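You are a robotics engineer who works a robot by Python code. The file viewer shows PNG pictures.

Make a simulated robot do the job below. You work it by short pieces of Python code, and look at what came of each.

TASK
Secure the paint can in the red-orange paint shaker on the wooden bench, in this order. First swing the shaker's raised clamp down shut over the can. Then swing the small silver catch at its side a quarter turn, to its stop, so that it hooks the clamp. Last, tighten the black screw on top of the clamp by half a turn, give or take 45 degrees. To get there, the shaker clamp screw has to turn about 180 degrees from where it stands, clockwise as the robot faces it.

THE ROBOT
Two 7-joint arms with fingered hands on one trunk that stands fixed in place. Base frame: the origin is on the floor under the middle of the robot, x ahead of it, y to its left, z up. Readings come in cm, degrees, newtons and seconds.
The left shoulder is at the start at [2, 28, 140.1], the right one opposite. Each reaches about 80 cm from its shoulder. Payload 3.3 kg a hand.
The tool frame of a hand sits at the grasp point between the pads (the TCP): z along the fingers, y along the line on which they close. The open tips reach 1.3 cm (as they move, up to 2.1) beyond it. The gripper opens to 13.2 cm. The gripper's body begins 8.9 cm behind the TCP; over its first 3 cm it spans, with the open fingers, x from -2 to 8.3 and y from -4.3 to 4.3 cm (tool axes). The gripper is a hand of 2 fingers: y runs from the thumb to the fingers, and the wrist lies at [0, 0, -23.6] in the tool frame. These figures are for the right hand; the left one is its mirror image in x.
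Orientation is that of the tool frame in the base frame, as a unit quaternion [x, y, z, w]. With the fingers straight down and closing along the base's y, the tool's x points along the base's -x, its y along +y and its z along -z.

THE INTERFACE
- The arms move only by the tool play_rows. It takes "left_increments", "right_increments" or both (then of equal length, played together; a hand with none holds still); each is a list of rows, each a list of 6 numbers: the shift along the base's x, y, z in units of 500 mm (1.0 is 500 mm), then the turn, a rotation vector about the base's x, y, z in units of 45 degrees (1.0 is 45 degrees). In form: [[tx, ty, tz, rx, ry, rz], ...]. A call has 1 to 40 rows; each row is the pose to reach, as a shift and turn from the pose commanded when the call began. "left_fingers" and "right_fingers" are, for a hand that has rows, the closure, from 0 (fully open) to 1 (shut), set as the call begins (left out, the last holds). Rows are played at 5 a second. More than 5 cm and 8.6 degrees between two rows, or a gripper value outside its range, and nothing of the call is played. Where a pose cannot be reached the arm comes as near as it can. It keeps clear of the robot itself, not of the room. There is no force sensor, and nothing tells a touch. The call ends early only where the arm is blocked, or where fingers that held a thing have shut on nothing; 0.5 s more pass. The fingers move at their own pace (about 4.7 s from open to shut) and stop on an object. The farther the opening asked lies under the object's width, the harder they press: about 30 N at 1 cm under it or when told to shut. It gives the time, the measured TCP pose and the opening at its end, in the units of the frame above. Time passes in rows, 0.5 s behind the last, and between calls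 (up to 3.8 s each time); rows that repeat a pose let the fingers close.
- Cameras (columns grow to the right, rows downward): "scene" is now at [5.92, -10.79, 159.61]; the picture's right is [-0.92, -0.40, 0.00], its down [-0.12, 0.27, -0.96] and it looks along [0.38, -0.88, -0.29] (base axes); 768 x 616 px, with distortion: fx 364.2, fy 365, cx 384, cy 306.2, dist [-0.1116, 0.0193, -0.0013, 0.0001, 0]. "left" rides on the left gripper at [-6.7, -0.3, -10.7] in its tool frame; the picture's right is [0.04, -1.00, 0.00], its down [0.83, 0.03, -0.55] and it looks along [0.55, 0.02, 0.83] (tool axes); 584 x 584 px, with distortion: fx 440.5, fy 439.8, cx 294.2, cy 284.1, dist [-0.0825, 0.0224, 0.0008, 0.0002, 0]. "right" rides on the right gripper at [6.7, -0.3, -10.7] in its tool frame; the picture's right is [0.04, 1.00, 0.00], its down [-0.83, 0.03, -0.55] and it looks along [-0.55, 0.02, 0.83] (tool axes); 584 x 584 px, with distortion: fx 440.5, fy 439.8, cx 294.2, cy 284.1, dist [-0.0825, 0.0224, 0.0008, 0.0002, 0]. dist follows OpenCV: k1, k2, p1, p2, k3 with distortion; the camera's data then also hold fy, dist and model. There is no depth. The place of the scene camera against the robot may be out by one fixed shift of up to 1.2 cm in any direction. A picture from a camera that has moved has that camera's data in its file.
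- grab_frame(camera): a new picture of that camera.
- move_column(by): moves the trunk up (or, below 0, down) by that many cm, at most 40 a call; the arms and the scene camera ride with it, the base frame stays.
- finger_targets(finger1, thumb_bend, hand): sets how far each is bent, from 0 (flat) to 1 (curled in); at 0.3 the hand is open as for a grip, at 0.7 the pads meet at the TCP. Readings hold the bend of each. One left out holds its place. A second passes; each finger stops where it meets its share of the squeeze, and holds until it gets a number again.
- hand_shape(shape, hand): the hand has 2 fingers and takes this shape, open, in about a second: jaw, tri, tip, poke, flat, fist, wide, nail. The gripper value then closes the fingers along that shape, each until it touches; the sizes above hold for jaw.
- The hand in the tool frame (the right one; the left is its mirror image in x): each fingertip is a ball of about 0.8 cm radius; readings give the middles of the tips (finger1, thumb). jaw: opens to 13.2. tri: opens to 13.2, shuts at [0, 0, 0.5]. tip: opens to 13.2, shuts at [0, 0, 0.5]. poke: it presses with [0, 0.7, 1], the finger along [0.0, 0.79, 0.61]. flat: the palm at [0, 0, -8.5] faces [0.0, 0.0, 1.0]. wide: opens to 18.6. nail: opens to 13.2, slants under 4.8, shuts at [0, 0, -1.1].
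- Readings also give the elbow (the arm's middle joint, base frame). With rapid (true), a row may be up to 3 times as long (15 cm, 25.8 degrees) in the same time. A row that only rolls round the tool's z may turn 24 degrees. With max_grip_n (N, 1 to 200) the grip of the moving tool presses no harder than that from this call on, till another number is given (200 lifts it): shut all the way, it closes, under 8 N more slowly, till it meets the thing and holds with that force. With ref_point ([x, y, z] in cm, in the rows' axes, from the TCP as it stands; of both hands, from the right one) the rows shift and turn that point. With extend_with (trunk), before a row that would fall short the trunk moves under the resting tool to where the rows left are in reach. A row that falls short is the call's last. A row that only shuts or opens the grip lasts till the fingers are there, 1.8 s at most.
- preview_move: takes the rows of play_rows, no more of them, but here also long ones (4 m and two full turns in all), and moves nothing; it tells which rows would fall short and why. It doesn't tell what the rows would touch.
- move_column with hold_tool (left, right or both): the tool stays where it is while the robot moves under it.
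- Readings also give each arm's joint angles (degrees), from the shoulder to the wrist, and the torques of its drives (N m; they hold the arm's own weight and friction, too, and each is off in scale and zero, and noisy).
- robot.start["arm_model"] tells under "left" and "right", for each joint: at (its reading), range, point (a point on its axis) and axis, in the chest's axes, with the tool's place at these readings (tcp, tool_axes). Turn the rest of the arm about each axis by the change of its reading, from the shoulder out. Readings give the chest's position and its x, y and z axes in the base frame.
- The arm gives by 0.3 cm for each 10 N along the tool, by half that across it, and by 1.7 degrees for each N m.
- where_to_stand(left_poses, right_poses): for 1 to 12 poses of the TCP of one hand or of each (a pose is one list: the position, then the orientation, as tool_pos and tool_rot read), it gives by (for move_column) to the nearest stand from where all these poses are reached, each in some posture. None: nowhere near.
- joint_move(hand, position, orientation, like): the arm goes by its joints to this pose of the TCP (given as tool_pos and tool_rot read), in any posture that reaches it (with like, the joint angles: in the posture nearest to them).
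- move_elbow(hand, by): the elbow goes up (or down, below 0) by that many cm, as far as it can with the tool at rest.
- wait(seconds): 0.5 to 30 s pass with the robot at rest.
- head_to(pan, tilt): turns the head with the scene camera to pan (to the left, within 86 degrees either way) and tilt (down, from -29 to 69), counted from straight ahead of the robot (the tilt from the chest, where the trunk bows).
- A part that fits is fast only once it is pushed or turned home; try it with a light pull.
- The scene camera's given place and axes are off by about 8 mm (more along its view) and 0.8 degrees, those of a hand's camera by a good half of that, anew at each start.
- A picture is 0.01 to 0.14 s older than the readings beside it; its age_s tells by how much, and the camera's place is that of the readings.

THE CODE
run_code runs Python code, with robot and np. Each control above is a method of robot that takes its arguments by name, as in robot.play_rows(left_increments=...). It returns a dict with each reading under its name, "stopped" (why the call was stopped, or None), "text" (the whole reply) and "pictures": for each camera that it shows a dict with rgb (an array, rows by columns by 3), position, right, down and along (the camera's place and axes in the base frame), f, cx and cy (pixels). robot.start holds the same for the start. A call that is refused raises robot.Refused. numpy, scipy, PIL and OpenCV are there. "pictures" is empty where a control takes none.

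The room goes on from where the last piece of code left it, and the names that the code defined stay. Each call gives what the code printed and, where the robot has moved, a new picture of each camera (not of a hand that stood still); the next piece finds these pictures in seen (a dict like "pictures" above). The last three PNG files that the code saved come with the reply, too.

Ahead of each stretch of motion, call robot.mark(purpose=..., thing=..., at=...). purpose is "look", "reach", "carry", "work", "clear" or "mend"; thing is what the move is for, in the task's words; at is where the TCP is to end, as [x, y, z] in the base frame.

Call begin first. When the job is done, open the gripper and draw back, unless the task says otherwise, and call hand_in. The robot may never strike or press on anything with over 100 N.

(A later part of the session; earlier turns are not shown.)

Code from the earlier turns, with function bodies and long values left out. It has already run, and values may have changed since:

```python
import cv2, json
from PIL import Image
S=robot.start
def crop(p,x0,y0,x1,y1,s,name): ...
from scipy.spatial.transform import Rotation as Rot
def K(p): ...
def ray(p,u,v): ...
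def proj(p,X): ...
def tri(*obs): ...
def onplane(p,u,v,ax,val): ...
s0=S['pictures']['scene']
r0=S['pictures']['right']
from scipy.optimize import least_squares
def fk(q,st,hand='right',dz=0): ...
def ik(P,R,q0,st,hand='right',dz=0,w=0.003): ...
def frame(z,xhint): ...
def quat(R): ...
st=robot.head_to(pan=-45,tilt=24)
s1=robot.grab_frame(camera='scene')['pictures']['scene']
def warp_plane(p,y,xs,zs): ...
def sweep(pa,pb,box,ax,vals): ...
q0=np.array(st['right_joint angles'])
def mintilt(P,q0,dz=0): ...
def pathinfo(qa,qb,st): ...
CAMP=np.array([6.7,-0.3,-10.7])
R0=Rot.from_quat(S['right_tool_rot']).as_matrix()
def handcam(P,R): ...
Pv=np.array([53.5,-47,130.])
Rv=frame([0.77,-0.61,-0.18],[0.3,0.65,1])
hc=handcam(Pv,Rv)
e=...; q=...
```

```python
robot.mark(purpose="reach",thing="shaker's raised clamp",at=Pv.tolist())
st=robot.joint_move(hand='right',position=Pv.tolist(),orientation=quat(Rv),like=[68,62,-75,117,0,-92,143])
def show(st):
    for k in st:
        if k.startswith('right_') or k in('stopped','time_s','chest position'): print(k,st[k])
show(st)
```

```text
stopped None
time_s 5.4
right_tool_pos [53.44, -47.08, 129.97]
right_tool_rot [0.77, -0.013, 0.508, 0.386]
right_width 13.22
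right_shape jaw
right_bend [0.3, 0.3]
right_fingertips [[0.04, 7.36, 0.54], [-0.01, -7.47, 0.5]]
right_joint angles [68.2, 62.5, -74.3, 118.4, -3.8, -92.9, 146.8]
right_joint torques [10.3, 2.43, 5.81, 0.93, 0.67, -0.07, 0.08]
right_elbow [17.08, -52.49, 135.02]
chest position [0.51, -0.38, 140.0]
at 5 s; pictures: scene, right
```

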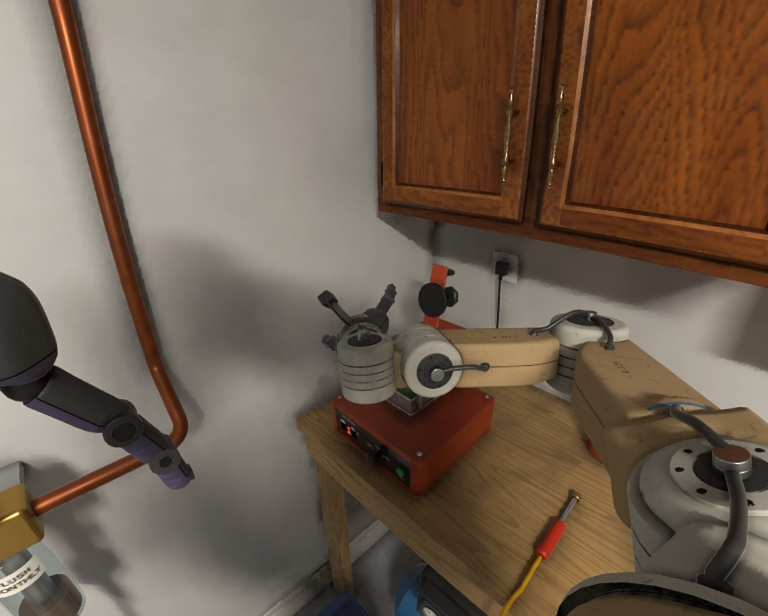

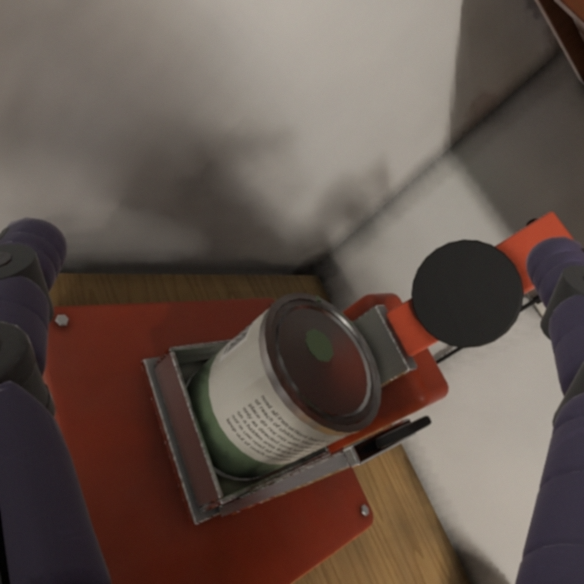

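```python
def grabavg(cam,n=5):
    ps=[robot.grab_frame(camera=cam)['pictures'][cam] for _ in range(n)]
    p=dict(ps[-1]);p['rgb']=np.mean([np.asarray(q['rgb'],float) for q in ps],0);return p
def crop(p,x0,y0,x1,y1,s,name,g=0.7,pts=None):
    a=(255*(np.asarray(p['rgb'],float)/255)**g).astype(np.uint8)
    im=np.array(Image.fromarray(a).crop((x0,y0,x1,y1)).resize((int((x1-x0)*s),int((y1-y0)*s)),Image.BICUBIC))
    if pts is not None:
        for u,v in proj(p,pts): cv2.circle(im,(int(round((u+.5-x0)*s)),int(round((v+.5-y0)*s))),2,(0,255,255),-1)
    Image.fromarray(im).save(name)
s2=grabavg('scene');r2=grabavg('right')
crop(s2,400,250,480,340,10,'a.png');crop(r2,300,190,584,490,3.5,'b.png');crop(s1,395,290,480,420,8,'c.png')
```

```text
at 5 s; pictures: a.png, b.png, c.png
```

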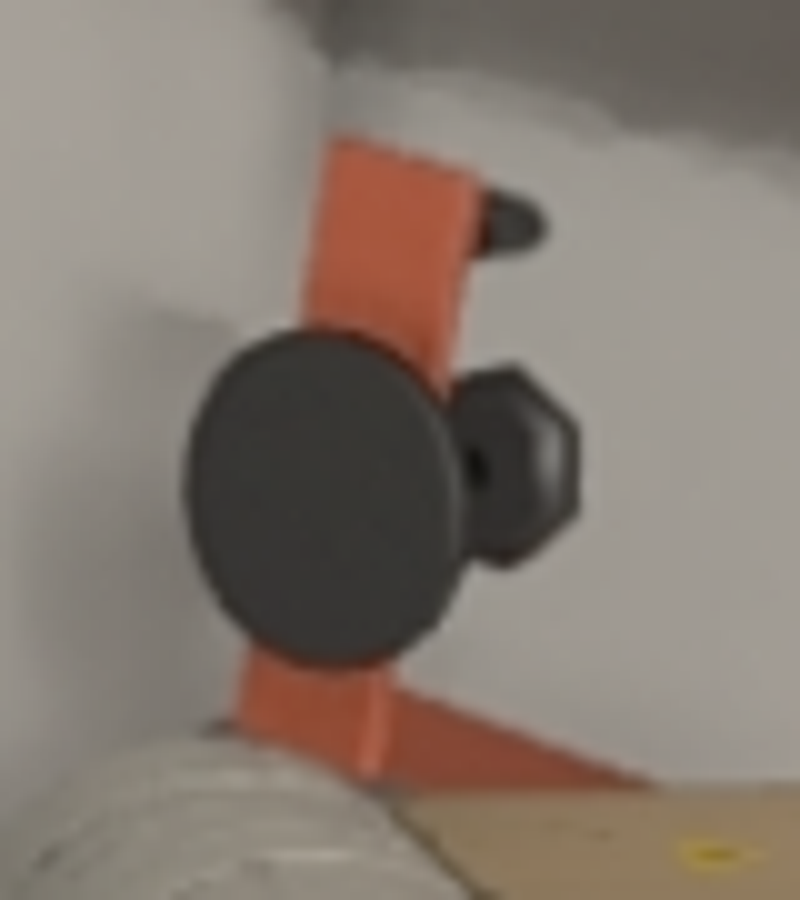

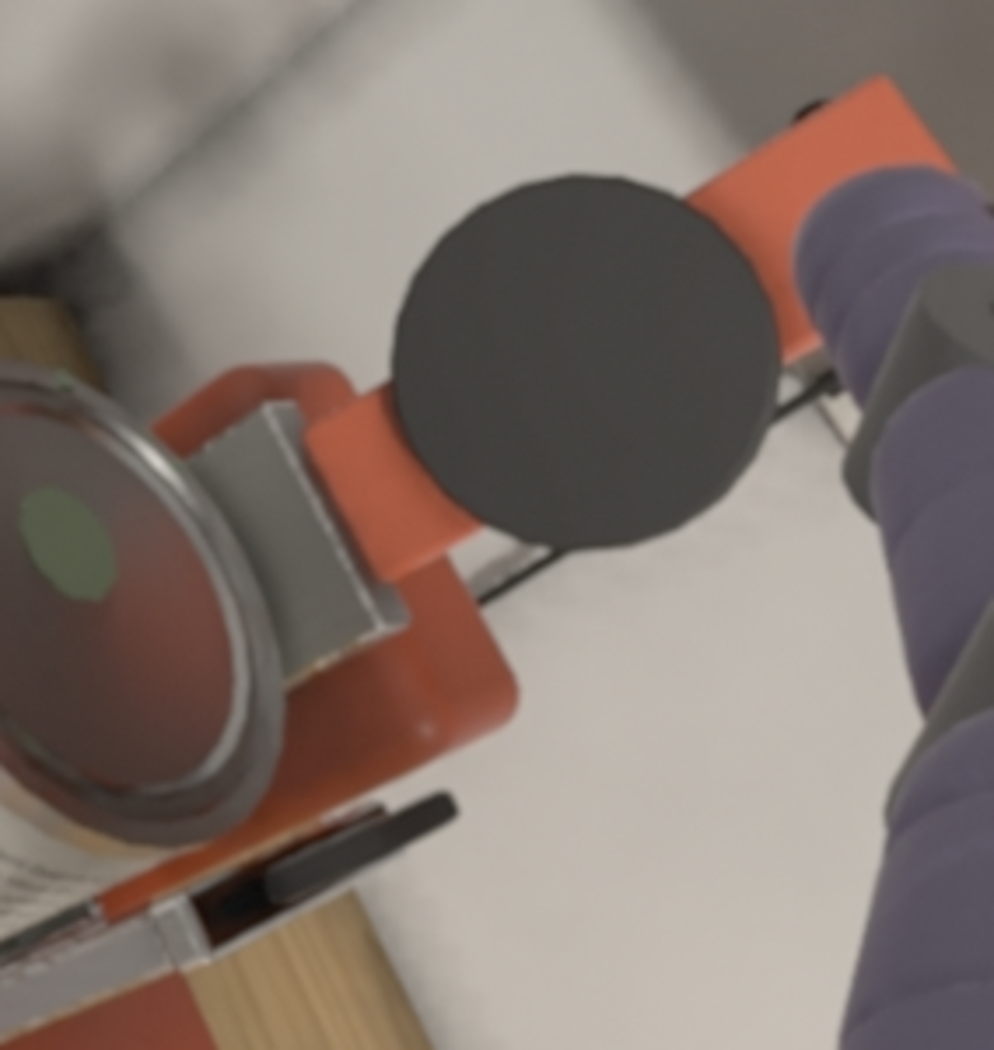

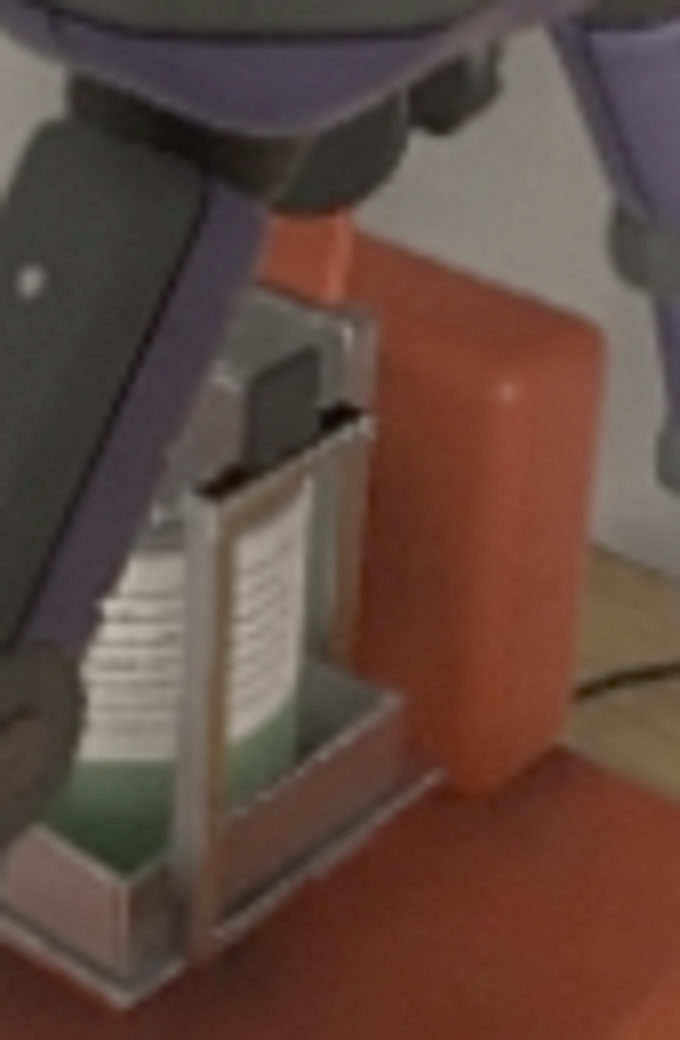

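```python
def C(p,x0,y0,s): return lambda X,Y:(p,x0+X/s-.5,y0+Y/s-.5)
a=C(s2,400,250,10);b=C(r2,300,190,3.5);c=C(s1,395,290,8);d=C(s0,170,330,4);e_=C(r0,0,170,4)
print('tip +x corner',tri(a(333,138),b(885,75)))
print('pad centre',tri(a(320,502),b(586,362)))
print('root -x front',tri(a(362,778),b(390,583),c(330,303)))
print('root +x front',tri(a(232,722),b(305,437),d(447,200)))
print('catch end',tri(b(385,808),c(345,405),d(512,266)))
print('tab back top',tri(b(447,800),c(315,345),d(490,238)))
print('post front top -x',tri(b(210,960),c(215,503),d(447,332)))
print('post front top +x',tri(b(185,897),c(192,492),d(433,325)))
print('green dot',tri(b(68,543),d(382,294)))
print('tray base corner',tri((r2,195,524),c(122,1006),d(443,598),e_(268,488)))
print('tray base corner2',tri((r2,143,360),d(256,519),e_(352,790)))
print('screw back',tri((r2,364.5,510.5),d(748,449),(s2,487,397)))
print('screw far',tri((r2,61,320),e_(528,838),(s2,340,397)))
print('back plate top -x',tri(b(390,628),c(348,325),d(518,226)))
```

```text
tip +x corner (array([ 56.34, -70.37, 133.87]), [0.14, 0.14])
pad centre (array([ 54.27, -67.81, 126.69]), [0.0, 0.0])
root -x front (array([ 52.5 , -67.68, 120.54]), [0.04, 0.02, 0.04])
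root +x front (array([ 56.31, -68.03, 120.3 ]), [0.27, 0.07, 0.23])
catch end (array([ 48.45, -63.49, 120.49]), [0.05, 0.22, 0.2])
tab back top (array([ 48.16, -61.58, 123.06]), [0.11, 0.21, 0.21])
post front top -x (array([ 47.55, -57.07, 120.61]), [0.02, 0.23, 0.21])
post front top +x (array([ 48.53, -57.3 , 120.49]), [0.02, 0.17, 0.16])
green dot (array([ 55.57, -61.63, 117.9 ]), [0.02, 0.02])
tray base corner (array([ 48.15, -55.69, 105.03]), [0.09, 0.66, 0.33, 0.89])
tray base corner2 (array([ 61.65, -56.27, 104.48]), [0.33, 0.41, 0.46])
screw back (array([ 41.98, -76.61, 101.87]), [0.02, 0.09, 0.08])
screw far (array([ 67.93, -51.77, 100.79]), [0.32, 0.62, 0.56])
back plate top -x (array([ 51.77, -68.25, 119.7 ]), [0.03, 0.38, 0.36])
at 5 s; pictures: none, as the robot has not moved
```

```python
for nm,o,x in [('knob c',a(505,465),54.4),('knob top',a(512,360),54.4),('knob bot',a(505,572),54.4),('handle end',a(520,225),52.5),('tip -x front',a(462,178),52.55),('tip -x back',a(484,172),52.55),('root front',a(362,778),52.55),('root back',a(385,772),52.55),('pad top',a(320,328),54.4),('pad bot',a(330,672),54.4)]:
    print(nm,onplane(*o,0,x))
P0=np.array(S['right_tool_pos'])
for nm,uv,dx in [('f base',(222,383),0),('f j1',(211,467),-1),('f j2',(207,520),-1),('f tip',(197,550),0),('t j1',(320,378),-1),('t j2',(331,402),-1),('t tip',(326,420),0),('cam a',(384,313),-8),('cam b',(353,350),-6)]:
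    print(nm,R0.T@(onplane(s0,*uv,0,P0[0]+dx)-P0))
# cabinet lower front edge
for uv in [(378,211),(540,239),(760,283)]: print(onplane(s2,*uv,1,-72))
print(tri((s2,432,222),(r2,560,48)))
```

```text
knob c [ 54.4  -75.09 125.4 ]
knob top [ 54.4  -75.04 128.05]
knob bot [ 54.4  -75.46 122.52]
handle end [ 52.5  -72.12 132.51]
tip -x front [ 52.55 -69.88 134.08]
tip -x back [ 52.55 -70.68 134.04]
root front [ 52.55 -67.68 120.53]
root back [ 52.55 -68.54 120.36]
pad top [ 54.4  -67.62 130.78]
pad bot [ 54.4  -68.73 122.18]
f base [ 0.01  4.37 -9.41]
f j1 [ 1.01  6.81 -5.9 ]
f j2 [ 1.02  7.76 -3.06]
f tip [ 0.02  8.19 -0.63]
t j1 [ 0.99 -3.68 -6.1 ]
t j2 [ 0.99 -5.01 -3.28]
t tip [-0.01 -5.61 -0.91]
cam a [  8.     0.35 -13.34]
cam b [  6.     0.14 -10.82]
[ 75.44 -72.   142.93]
[ 34.12 -72.   143.22]
[  2.71 -72.   143.46]
(array([ 70.34, -84.63, 140.42]), [2.07, 2.07])
at 5 s; pictures: none, as the robot has not moved
```

```python
from scipy.interpolate import CubicSpline
from scipy.spatial.transform import Slerp
cmdP=Pv.copy();cmdR=Rv.copy()
def rows(poses): return [list(map(float,np.r_[(P-cmdP)/50,np.degrees(Rot.from_matrix(R@cmdR.T).as_rotvec())/45])) for P,R in poses]
def steps(poses):
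    pp=[(cmdP,cmdR)]+list(poses)
    return max(np.linalg.norm(b[0]-a[0]) for a,b in zip(pp,pp[1:])),max(np.degrees(Rot.from_matrix(b[1]@a[1].T).magnitude()) for a,b in zip(pp,pp[1:]))
def prev(poses):
    print('steps',steps(poses),len(poses));print(robot.preview_move(right_increments=rows(poses))['text'])
def play(poses,**kw):
    global cmdP,cmdR,st
    st=robot.play_rows(right_increments=rows(poses),**kw)
    if st['stopped'] is None: cmdP,cmdR=poses[-1][0].copy(),poses[-1][1].copy()
    else:
        print('STOPPED',st['text']);cmdP=np.array(st['right_tool_pos']);cmdR=Rot.from_quat(st['right_tool_rot']).as_matrix()
    show(st);print('err',np.array(st['right_tool_pos'])-poses[-1][0],np.degrees((Rot.from_quat(st['right_tool_rot'])*Rot.from_matrix(poses[-1][1]).inv()).as_rotvec()))
def sim(poses,every=3):
    q=np.array(st['right_joint angles'])
    for i,(P,R) in enumerate(poses):
        q,e=ik(P,R,q,st,w=0.01)
        if i%every==0 or i==len(poses)-1:
            pts=fk(q,st)[2];print(i,q.round(),round(e,2),'elb',pts[3].round(),'wr',pts[5].round(),'cam',(P+R@CAMP).round())
def azel(az,pitch,roll=0):
    az,pitch=np.radians([az,pitch]);z=[np.cos(az)*np.cos(pitch),np.sin(az)*np.cos(pitch),-np.sin(pitch)]
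    x=[np.cos(az)*np.sin(pitch),np.sin(az)*np.sin(pitch),np.cos(pitch)]
    return frame(z,x)@Rot.from_euler('z',roll,degrees=True).as_matrix()
def bez(pts,t):
    p=[np.array(x,float) for x in pts]
    while len(p)>1: p=[a*(1-t)+b*t for a,b in zip(p,p[1:])]
    return p[0]
def slerp(Ra,Rb,t): return Slerp([0,1],Rot.from_matrix([Ra,Rb]))(float(np.clip(t,0,1))).as_matrix()
ease=lambda t:0.5-0.5*np.cos(np.pi*t)
TIP=np.array([0,4.8,0.8])
R1=azel(-17,10,-8)
P1=np.array([49.3,-73.0,130.6])-R1@TIP
print(P1,R1)
N=14
ps=[(bez([cmdP,[50,-56,130.5],P1],ease(i/N)),slerp(cmdR,R1,ease(i/N))) for i in range(1,N+1)]
sim(ps);prev(ps)
```

```text
[ 49.83 -68.19 130.08] [[ 0.21 -0.27  0.94]
 [ 0.08 -0.95 -0.29]
 [ 0.98  0.14 -0.17]]
0 [ 68.  63. -75. 118.  -4. -92. 148.] 0.0 elb [ 17. -53. 135.] wr [ 35. -33. 134.] cam [ 48. -38. 137.]
3 [ 56.  71. -63. 121.   2. -81. 144.] 0.05 elb [ 13. -55. 135.] wr [ 33. -37. 135.] cam [ 47. -42. 138.]
6 [ 42.  87. -49. 118.  -8. -57. 166.] 0.01 elb [  6. -57. 139.] wr [ 30. -46. 135.] cam [ 44. -50. 138.]
9 [ 71.  96. -84. 107.   2. -31. 171.] 0.14 elb [  2. -57. 140.] wr [ 28. -55. 135.] cam [ 42. -59. 139.]
12 [ 107.   98. -116.   96.   -1.  -15.  171.] 0.02 elb [  1. -57. 138.] wr [ 28. -61. 134.] cam [ 41. -64. 138.]
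13 [ 110.   98. -118.   95.   -1.  -14.  171.] 0.01 elb [  1. -57. 138.] wr [ 28. -61. 134.] cam [ 41. -64. 138.]
steps (np.float64(2.425151292931319), np.float64(3.5651710803733314)) 14
every row is in reach
right fingertips at the last pose, as now bent (base frame): [[48.3, -75.4, 131.0], [52.3, -61.2, 129.0]]
at 5 s; pictures: scene
```

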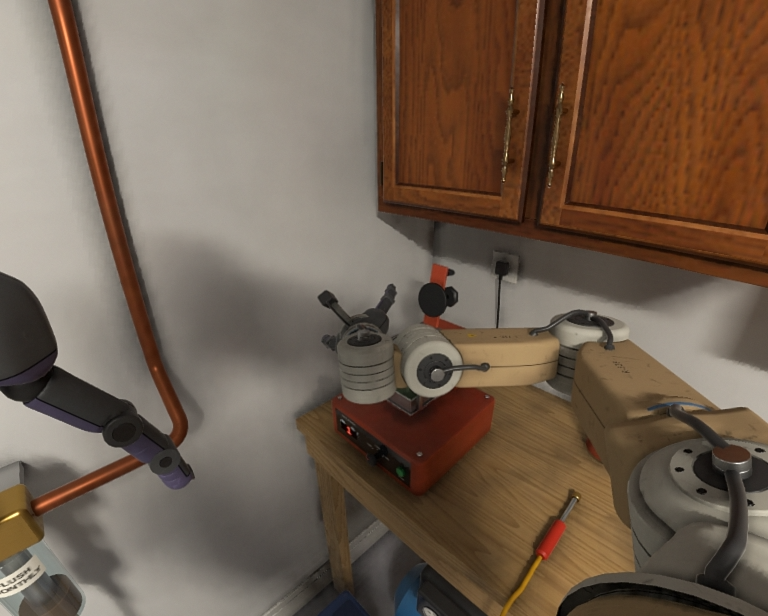

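```python
R1=azel(-22,10,-12)
P1=np.array([49.6,-73.0,130.6])-R1@TIP
N=12
ps=[(bez([cmdP,[51,-56,130],P1],ease(i/N)),slerp(cmdR,R1,ease(i/N))) for i in range(1,N+1)]
print(P1,P1+R1@[0,-4.8,.5])
robot.mark(purpose="reach",thing="shaker's raised clamp",at=P1.tolist())
play(ps,right_fingers=0.4)
s3=grabavg('scene');r3=grabavg('right')
```

```text
[ 50.47 -68.29 129.76] [ 52.52 -64.05 128.69]
stopped None
time_s 8.5
right_tool_pos [50.5, -68.33, 129.55]
right_tool_rot [0.764, -0.068, 0.614, 0.187]
right_width 8.07
right_shape jaw
right_bend [0.46, 0.45]
right_fingertips [[0.0, 4.71, 0.43], [-0.02, -4.74, 0.47]]
right_joint angles [66.8, 95.1, -81.1, 97.0, 3.5, -23.7, 172.7]
right_joint torques [4.8, 5.05, 6.83, -0.47, 1.58, 0.03, 0.05]
right_elbow [2.76, -57.41, 140.41]
chest position [0.38, -0.42, 140.07]
err [ 0.03 -0.04 -0.21] [ 0.19  0.09 -0.05]
at 8 s; pictures: scene, right
```

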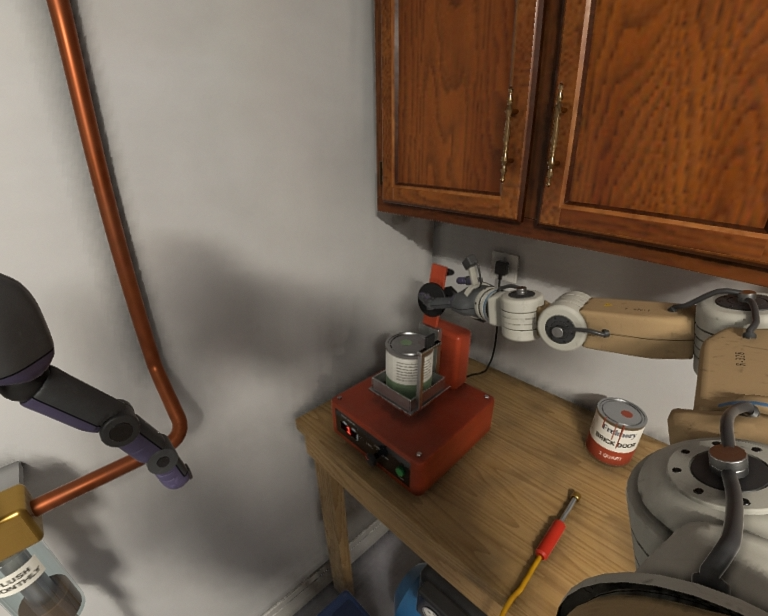

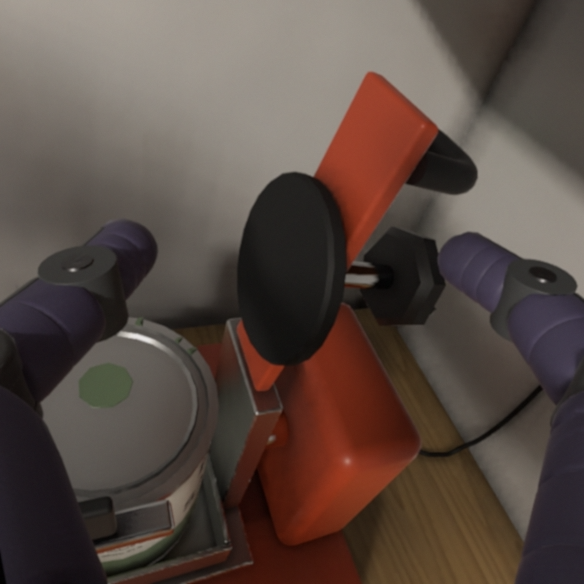

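```python
crop(r3,200,50,500,430,3,'a.png');crop(s3,365,250,485,420,6,'b.png');crop(r3,0,300,300,584,3,'c.png')
```

```text
at 8 s; pictures: a.png, b.png, c.png
```

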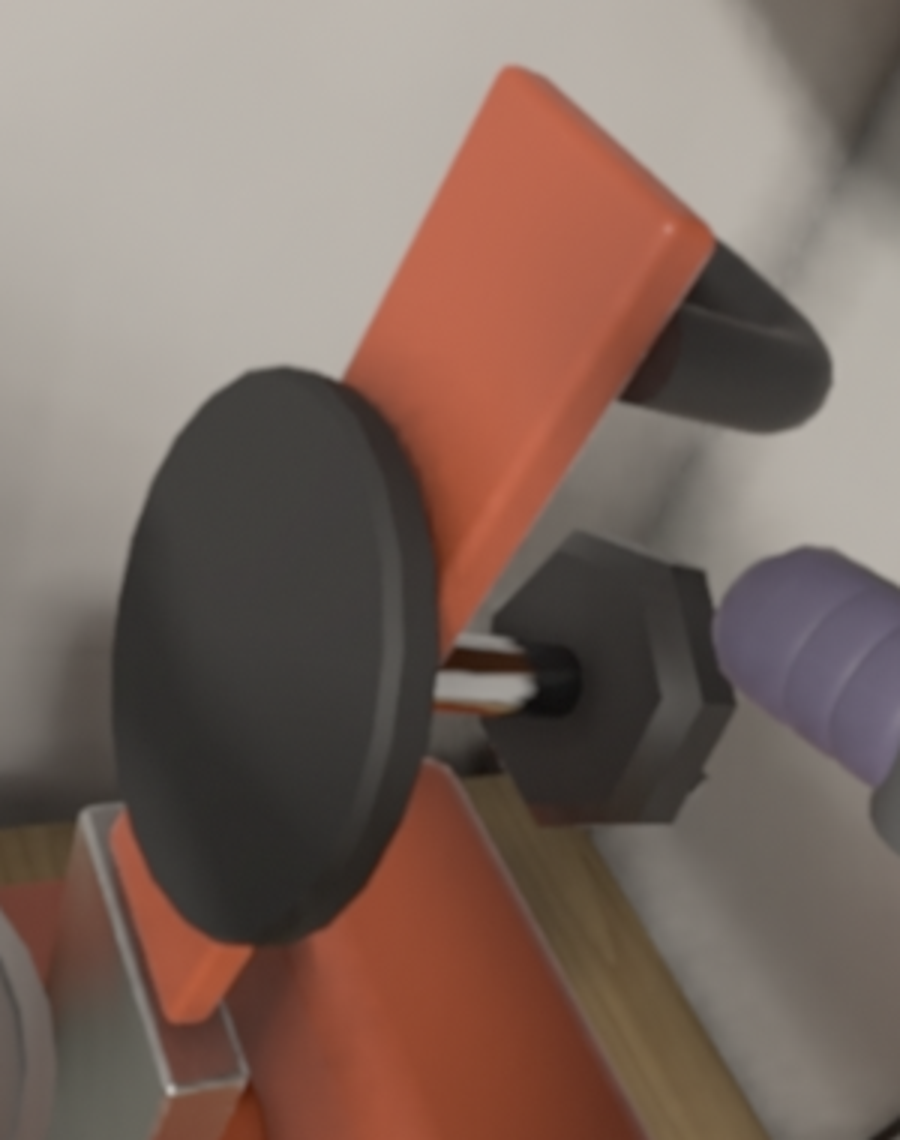

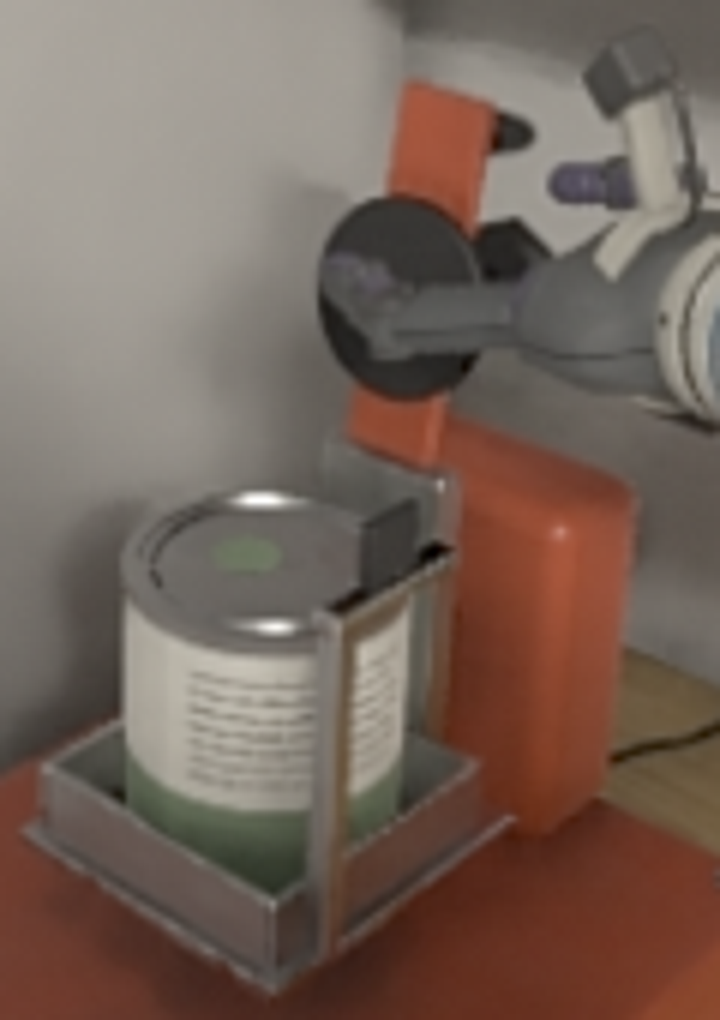

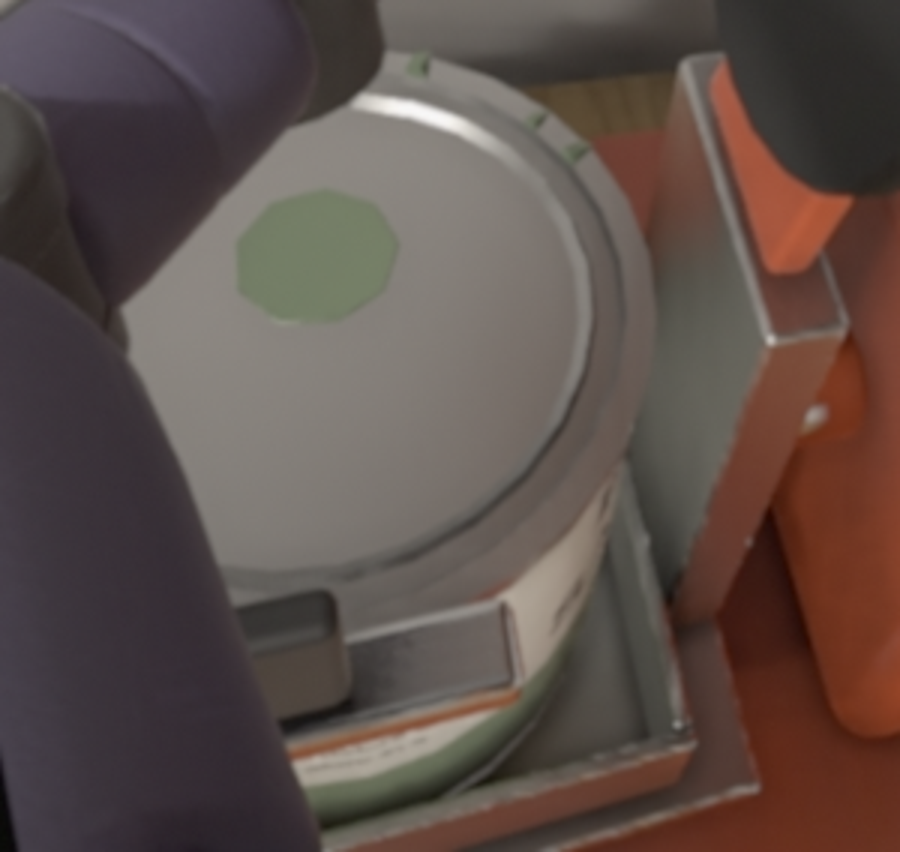

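```python
f=C(r3,200,50,3);g=C(s3,365,250,6);h=C(r3,0,300,3)
print('tip +x corner',tri(b(885,75),f(508,62)),tri(b(885,75),f(508,62),g(403,82)))
print('root -x front',tri(b(390,583),f(170,1022)),tri(b(390,583),f(170,1022),g(424,468)))
print('root +x front',tri(b(305,437),f(110,845)))
print('pad centre',tri(b(586,362),f(250,668)))
print('plate top -x front',tri(b(390,628),h(770,341)))
print('plate top +x front',tri(b(266,405),h(683,62)))
print('catch end +x top',tri(b(380,805),h(505,598)))
print('tab top back',tri(b(447,800),h(333,612)))
print('green dot',tri(b(68,543),h(317,256)))
for nm,o,x in [('tip -x front',f(668,222),52.5),('tip -x back',f(716,240),52.5),('root back',f(210,1018),52.5),('handle corner',f(770,372),53),('handle low',f(765,432),53),('handle back',f(832,372),53),('stem',f(535,683),54.35),('knob under c',f(570,680),54.35)]:
    print(nm,onplane(*o,0,x))
```

```text
tip +x corner (array([ 56.75, -72.52, 133.43]), [0.1, 0.1]) (array([ 57.04, -72.19, 133.42]), [0.35, 0.46, 0.73])
root -x front (array([ 52.69, -69.77, 119.33]), [0.12, 0.12]) (array([ 52.91, -69.36, 119.55]), [0.18, 0.54, 0.7])
root +x front (array([ 56.62, -69.78, 119.14]), [0.17, 0.17])
pad centre (array([ 54.61, -70.32, 125.64]), [0.23, 0.23])
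plate top -x front (array([ 51.76, -69.6 , 118.86]), [0.16, 0.16])
plate top +x front (array([ 57.78, -69.61, 118.71]), [0.16, 0.16])
catch end +x top (array([ 48.45, -64.89, 119.55]), [0.08, 0.08])
tab top back (array([ 47.96, -62.9 , 122.09]), [0.17, 0.17])
green dot (array([ 55.84, -62.9 , 116.77]), [0.14, 0.14])
tip -x front [ 52.5  -72.21 133.37]
tip -x back [ 52.5  -72.9  133.24]
root back [ 52.5  -70.41 119.34]
handle corner [ 53.   -75.1  131.45]
handle low [ 53.   -75.55 130.59]
handle back [ 53.   -76.08 131.5 ]
stem [ 54.35 -75.31 124.83]
knob under c [ 54.35 -75.98 124.84]
at 8 s; pictures: none, as the robot has not moved
```

```python
st3=st
def toolpose(s): return np.array(s['right_tool_pos']),Rot.from_quat(s['right_tool_rot']).as_matrix()
def tips(s):
    P,R=toolpose(s);return [P+R@np.array(t) for t in s['right_fingertips']]
def ballpts(p,X,r=0.8,n=24):
    v=X-p['position'];v/=np.linalg.norm(v);a=np.cross(v,[0,0,1]);a/=np.linalg.norm(a);b=np.cross(v,a)
    return [X+r*(a*np.cos(t)+b*np.sin(t)) for t in np.linspace(0,2*np.pi,n,endpoint=False)]+[X]
T=tips(st3)
crop(r3,410,200,530,320,6,'a.png',pts=ballpts(r3,T[0]));crop(r3,60,190,180,310,6,'b.png',pts=ballpts(r3,T[1]))
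crop(s3,410,250,490,320,10,'c.png',pts=ballpts(s3,T[0],n=10)+ballpts(s3,T[1],n=10))
```

```text
at 8 s; pictures: a.png, b.png, c.png
```

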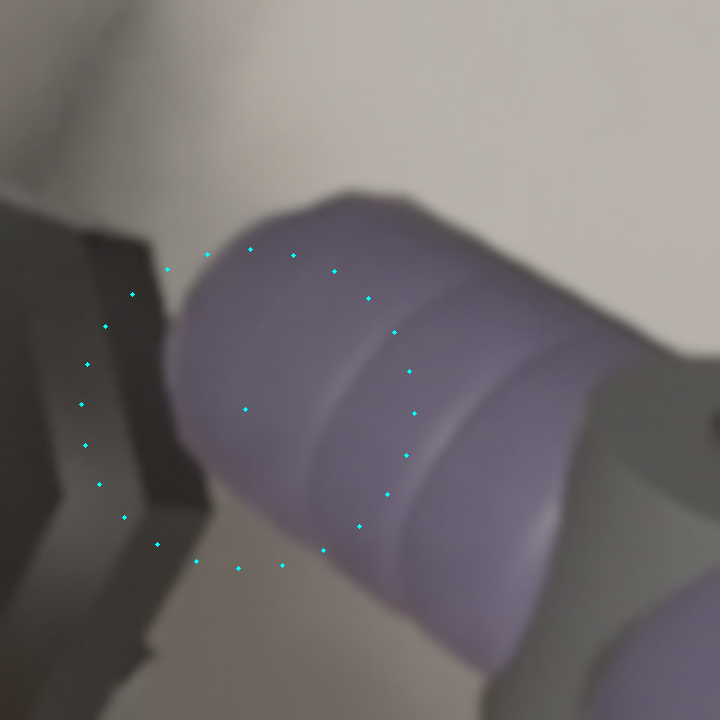

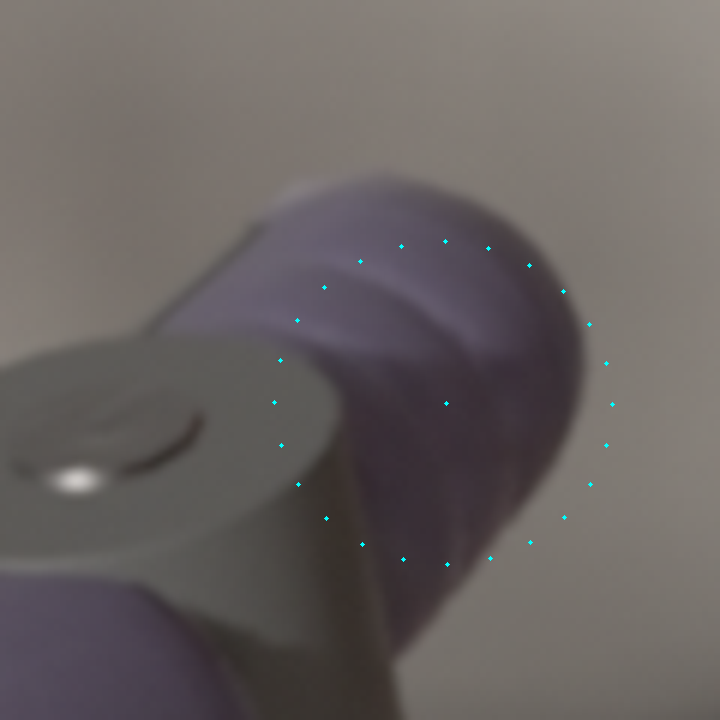

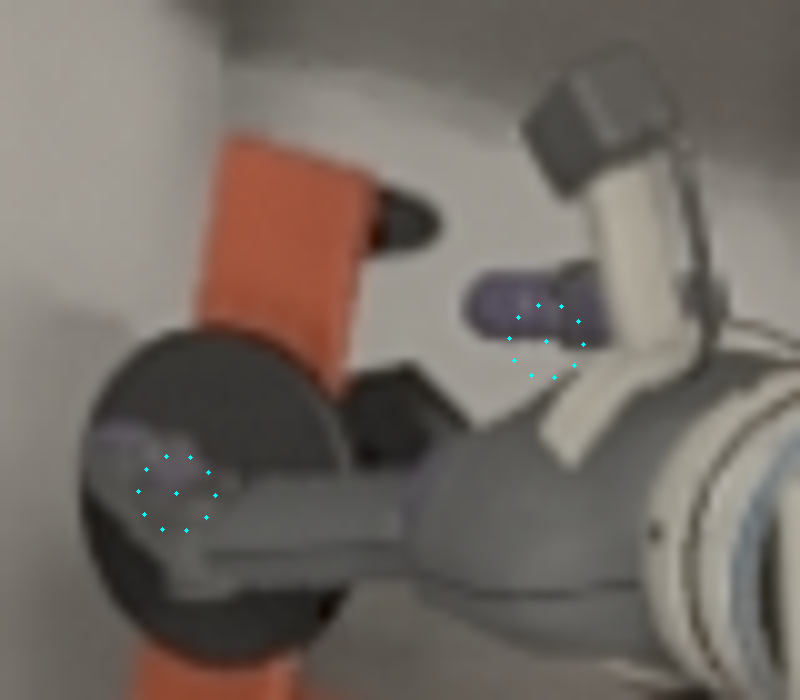

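```python
def corr(p,v):
    A=np.stack([p['right'],p['down'],p['along']],1);B=A@Rot.from_rotvec(np.radians(v[3:])).as_matrix()
    q=dict(p);q.update(position=p['position']+A@v[:3],right=B[:,0],down=B[:,1],along=B[:,2]);return q
OBS={
'tipc':[b(885,75),f(508,62),g(403,82),a(333,138)],
'root-':[b(390,583),f(170,1022),g(424,468),a(362,778)],
'root+':[b(305,437),f(110,845),g(347,434)],
'pad':[b(586,362),f(250,668),a(320,502)],
'plate-':[b(390,628),h(770,341),g(441,485),c(348,325)],
'plate+':[b(266,405),h(683,62),g(325,438)],
'catchend':[b(380,805),h(505,598),g(437,544)],
'dot':[b(68,543),h(317,256),g(247,554),d(382,294)],
'traycorner':[(r2,195,524),g(271,992),d(443,598),e_(268,488)],
'traycorner2':[(r2,143,360),g(22,830),d(256,519),e_(352,790)],
'trayback':[h(757,790),g(515,818),c(447,772)],
'screwback':[(r2,364.5,510.5),d(748,449),(s2,487,397)],
'screwfar':[(r2,61,320),e_(528,838),(s2,340,397)],
'screwnear':[d(502,752),e_(395,268),(s2,418.5,454)],
'post-':[b(210,960),g(340,618),c(215,503)],
'post+':[b(185,897),g(324,608),c(192,492)],
'tabback':[b(447,800),h(333,612),g(413,499)],
}
KN=[(C(r3,410,200,6)(335,355),T[0],6),(C(r3,60,190,6)(412,345),T[1],6),(C(s3,410,250,10)(497,303),T[0],.8),(C(s3,410,250,10)(120,455),T[1],.8)]
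def BA():
    names=list(OBS);X0=np.array([tri(*OBS[n])[0] for n in names])
    def res(x):
        cs={364.2:x[:6],440.5:x[6:12]};X=x[12:].reshape(-1,3);r=[x[:6]/[.8,.8,1.,.6,.6,.6],x[6:12]/[.3,.3,.45,.35,.35,.35]]
        for n,Xi in zip(names,X):
            for p,u,v in OBS[n]: r.append((proj(corr(p,cs[p['f']]),Xi)[0]-[u,v])/(0.7 if p['f']<400 else 1.8))
        for (p,u,v),Xi,s in KN: r.append((proj(corr(p,cs[p['f']]),Xi)[0]-[u,v])/s)
        return np.concatenate(r)
    s=least_squares(res,np.r_[np.zeros(12),X0.ravel()],loss='soft_l1')
    print('scene',s.x[:6],'hand',s.x[6:12],'rms',np.sqrt(np.mean(s.fun**2)),s.fun[-8:])
    out=dict(zip(names,s.x[12:].reshape(-1,3)))
    for n in names: print(n,out[n])
    return s.x[:6],s.x[6:12],out
cS,cH,PT=BA()
def cc(p): return corr(p,cS if p['f']<400 else cH)
def tri2(*o): return tri(*[(cc(p),u,v) for p,u,v in o])
def onp(o,ax,v): return onplane(cc(o[0]),o[1],o[2],ax,v)
xm=PT['root-'][0];xc=(PT['root-'][0]+PT['root+'][0])/2
for nm,o,x in [('tip -x front',f(668,222),xm),('tip -x back',f(716,240),xm),('root back',f(210,1018),xm),('handle corner',f(770,372),xm+.5),('handle low',f(765,432),xm+.5),('handle back',f(832,372),xm+.5),('stem',f(535,683),xc),('knob under c',f(570,680),xc)]:
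    print(nm,onp(o,0,x))
print(tri2(f(770,372),a(518,226)))
```

```text
scene [ 1.21  0.45 -0.26 -0.15 -0.16  0.46] hand [-0.14  0.09  0.94 -0.38  0.04  0.33] rms 0.46457616952959313 [ 0.22  0.13 -0.36  0.42 -0.02  0.17  0.8   0.46]
tipc [ 56.64 -72.44 132.7 ]
root- [ 52.85 -69.83 118.78]
root+ [ 56.63 -69.81 118.73]
pad [ 54.63 -70.33 125.04]
plate- [ 51.9  -69.63 118.4 ]
plate+ [ 57.75 -69.66 118.29]
catchend [ 48.72 -65.03 119.03]
dot [ 55.97 -63.07 116.37]
traycorner [ 48.25 -56.22 104.01]
traycorner2 [ 61.64 -56.35 104.11]
trayback [ 48.15 -70.91 103.94]
screwback [ 41.8  -78.01 100.06]
screwfar [ 67.8  -51.97 100.47]
screwnear [ 42.4  -52.43  99.51]
post- [ 47.65 -58.45 119.16]
post+ [ 48.68 -58.81 118.93]
tabback [ 48.23 -63.05 121.61]
tip -x front [ 52.85 -72.35 132.62]
tip -x back [ 52.85 -73.03 132.49]
root back [ 52.85 -70.53 118.73]
handle corner [ 53.35 -75.22 130.7 ]
handle low [ 53.35 -75.67 129.84]
handle back [ 53.35 -76.2  130.74]
stem [ 54.74 -75.49 124.06]
knob under c [ 54.74 -76.16 124.06]
(array([ 53.13, -74.98, 130.83]), [0.0, 0.0])
at 8 s; pictures: none, as the robot has not moved
```

```python
TIP=np.array([0,4.72,0.45]);HY,HZ=-70.02,118.0
def fpos(th,r,hh,x=54.3):
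    t=np.radians(th);return np.array([x,HY+r*np.cos(t)-hh*np.sin(t),HZ+r*np.sin(t)+hh*np.cos(t)])
R2=azel(-20,12,-14);F0=cmdP+cmdR@TIP;F1=fpos(100.4,10.55,2.4)+[0,0,.15]
N=6;psA=[]
for i in range(1,N+1):
    t=ease(i/N);R=slerp(cmdR,R2,t);psA.append((bez([F0,F1+[-4,0,0],F1],t)-R@TIP,R))
N=22;psB=[]
for i in range(1,N+1):
    t=ease(i/N);th=100.4*(1-t);R=azel(-20+4*t,12+33*t**1.7,-14+4*t)
    hh=1.2+1.2*(1-t)**4
    psB.append((fpos(th,10.5,hh)+[0,0,.1]-R@TIP,R))
print(F0,F1);sim(psA+psB);prev(psA+psB)
```

```text
[ 49.31 -72.8  130.64] [ 54.3  -74.29 128.09]
0 [ 83.  94. -97.  95.   3. -23. 171.] 0.1 elb [  3. -57. 140.] wr [ 29. -60. 134.] cam [ 43. -63. 138.]
3 [ 78.  88. -94.  84.   4. -17. 171.] 0.06 elb [  6. -57. 139.] wr [ 32. -62. 132.] cam [ 46. -65. 136.]
6 [ 79.  84. -94.  80.   3. -15. 171.] 0.0 elb [  8. -57. 139.] wr [ 33. -62. 132.] cam [ 47. -65. 136.]
9 [ 80.  85. -93.  84.   1. -18. 171.] 0.0 elb [  7. -57. 139.] wr [ 33. -60. 133.] cam [ 47. -63. 136.]
12 [ 64.  85. -73.  91.  -6. -24. 171.] 0.06 elb [  7. -57. 139.] wr [ 34. -57. 134.] cam [ 47. -60. 137.]
15 [ 33.  81. -31.  97. -22. -31. 171.] 0.03 elb [  7. -57. 136.] wr [ 34. -54. 135.] cam [ 48. -57. 137.]
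18 [ 31.  70. -14.  97. -44. -38. 171.] 0.01 elb [ 10. -55. 132.] wr [ 35. -51. 136.] cam [ 49. -54. 135.]
21 [ 37.  60.  -8.  92. -63. -43. 171.] 0.01 elb [ 13. -53. 130.] wr [ 36. -50. 136.] cam [ 51. -53. 133.]
24 [ 43.  55.  -7.  85. -73. -46. 171.] 0.0 elb [ 16. -52. 129.] wr [ 38. -50. 136.] cam [ 52. -53. 132.]
27 [ 45.  53.  -8.  82. -75. -46. 171.] 0.0 elb [ 17. -51. 130.] wr [ 39. -50. 136.] cam [ 52. -53. 131.]
steps (np.float64(1.495320749077453), np.float64(2.858457760879633)) 28
every row is in reach
right fingertips at the last pose, as now bent (base frame): [[54.3, -59.5, 119.3], [55.8, -50.2, 118.1]]
at 8 s; pictures: scene
```

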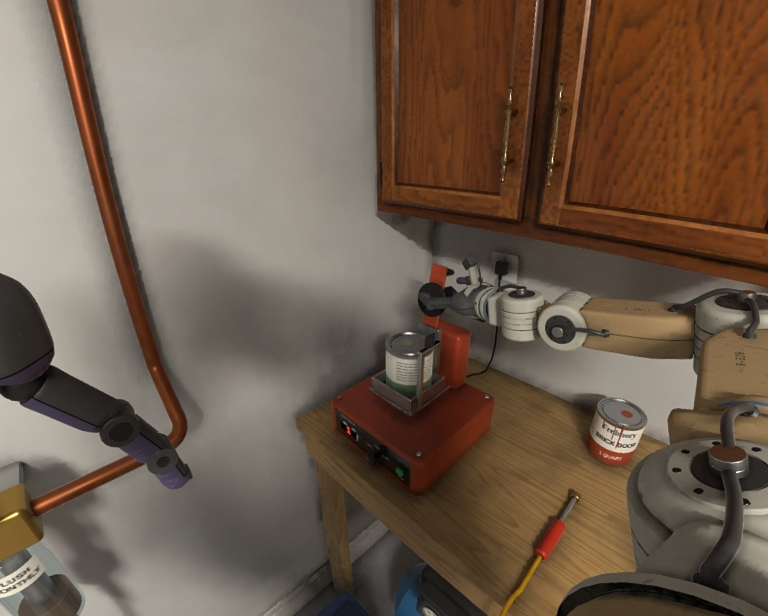

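```python
R2=azel(-20,12,-17)
N=6;psA=[]
for i in range(1,N+1):
    t=ease(i/N);R=slerp(cmdR,R2,t);psA.append((bez([F0,F1+[-4,0,0],F1],t)-R@TIP,R))
robot.mark(purpose="reach",thing="shaker's raised clamp",at=psA[-1][0].tolist())
play(psA)
st4=st;s4=grabavg('scene');r4=grabavg('right');print(tips(st))
crop(s4,365,250,485,420,6,'b.png')
```

```text
stopped None
time_s 10.0
right_tool_pos [55.2, -69.9, 126.9]
right_tool_rot [0.778, -0.022, 0.596, 0.198]
right_width 8.07
right_shape jaw
right_bend [0.46, 0.45]
right_fingertips [[0.0, 4.71, 0.43], [-0.02, -4.74, 0.47]]
right_joint angles [66.6, 84.6, -80.0, 80.5, 1.1, -15.4, 166.5]
right_joint torques [7.42, 4.95, 6.91, -0.01, 1.47, -0.1, 0.04]
right_elbow [6.93, -56.76, 138.22]
chest position [0.43, -0.43, 140.07]
err [ 0.04 -0.11  0.06] [ 0.29  0.11 -0.05]
[array([ 54.32, -74.38, 128.14]), array([ 56.91, -65.7 , 125.45])]
at 10 s; pictures: scene, right, b.png
```

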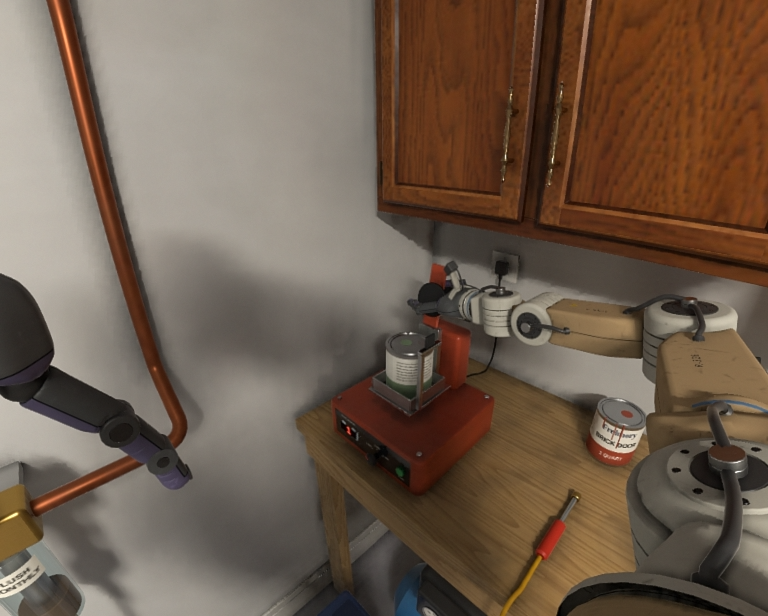

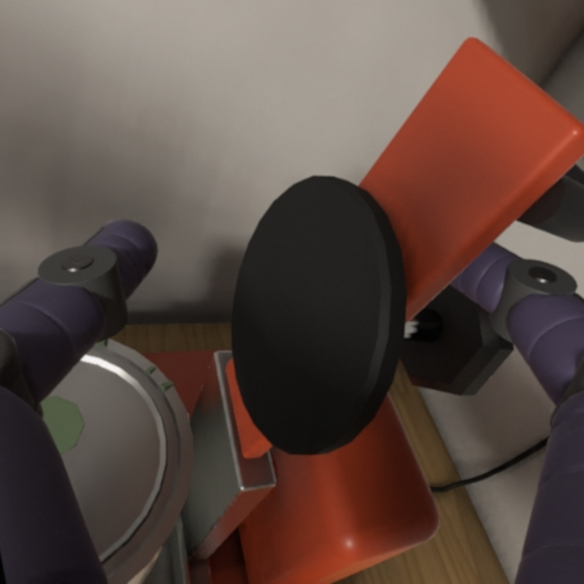

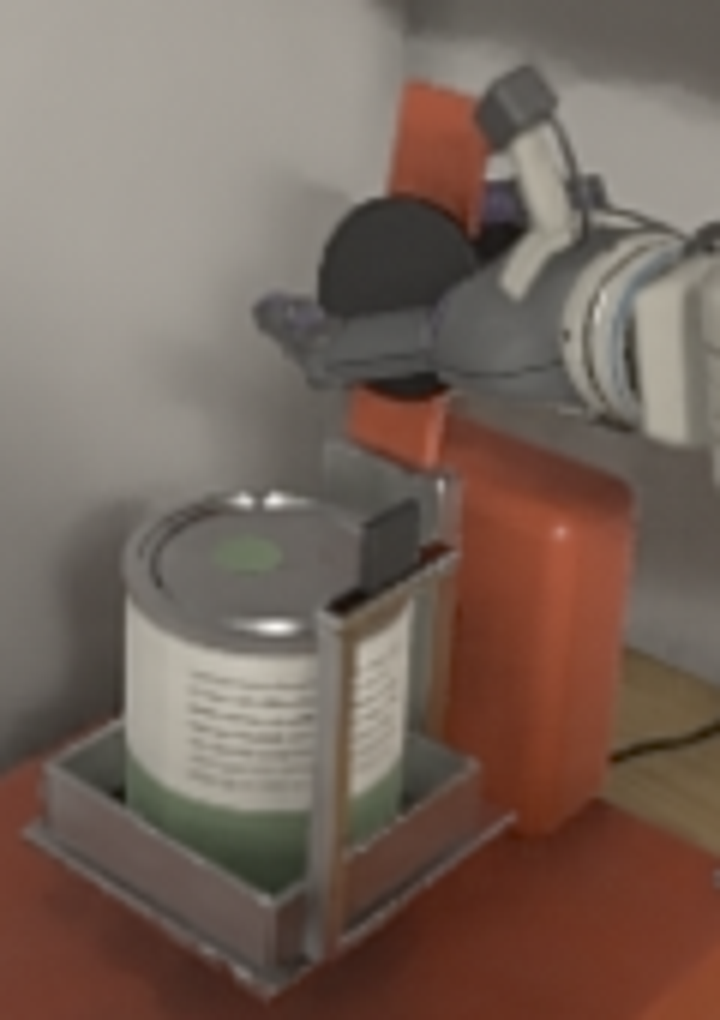

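```python
print(proj(cc(r4),[PT['tipc'],PT['root-'],PT['plate-'],PT['plate+']]), 'seen ~ (471,36),(246,458),(241,489),(215,354)')
N=22;psB=[]
for i in range(1,N+1):
    t=ease(i/N);th=100.4*(1-t);R=azel(-20+4*t,12+33*t**1.7,-17-8*t)
    hh=1.25+1.15*(1-t)**4
    psB.append((fpos(th,10.5,hh)+[0,0,.1]-R@TIP,R))
robot.mark(purpose="work",thing="shaker's raised clamp",at=psB[-1][0].tolist())
play(psB)
st5=st;s5=grabavg('scene');r5=grabavg('right');print(tips(st))
crop(s5,365,250,485,420,6,'b.png')
```

```text
[[472.03  39.2 ]
 [243.84 461.82]
 [241.14 492.79]
 [214.77 354.48]] seen ~ (471,36),(246,458),(241,489),(215,354)
stopped None
time_s 14.7
right_tool_pos [53.79, -55.0, 118.35]
right_tool_rot [0.921, 0.073, 0.358, 0.135]
right_width 8.13
right_shape jaw
right_bend [0.46, 0.45]
right_fingertips [[-0.03, 4.8, 0.47], [-0.02, -4.74, 0.47]]
right_joint angles [61.1, 69.4, -47.7, 89.3, -61.5, -30.7, 172.5]
right_joint torques [8.4, 5.37, 5.73, 1.2, 0.93, -0.15, 0.07]
right_elbow [13.49, -54.51, 135.5]
chest position [0.4, -0.4, 139.98]
err [-0.03 -0.07  0.09] [-0.13  0.05  0.01]
[array([ 54.27, -59.67, 119.44]), array([ 53.92, -50.58, 116.58])]
at 15 s; pictures: scene, right, b.png
```

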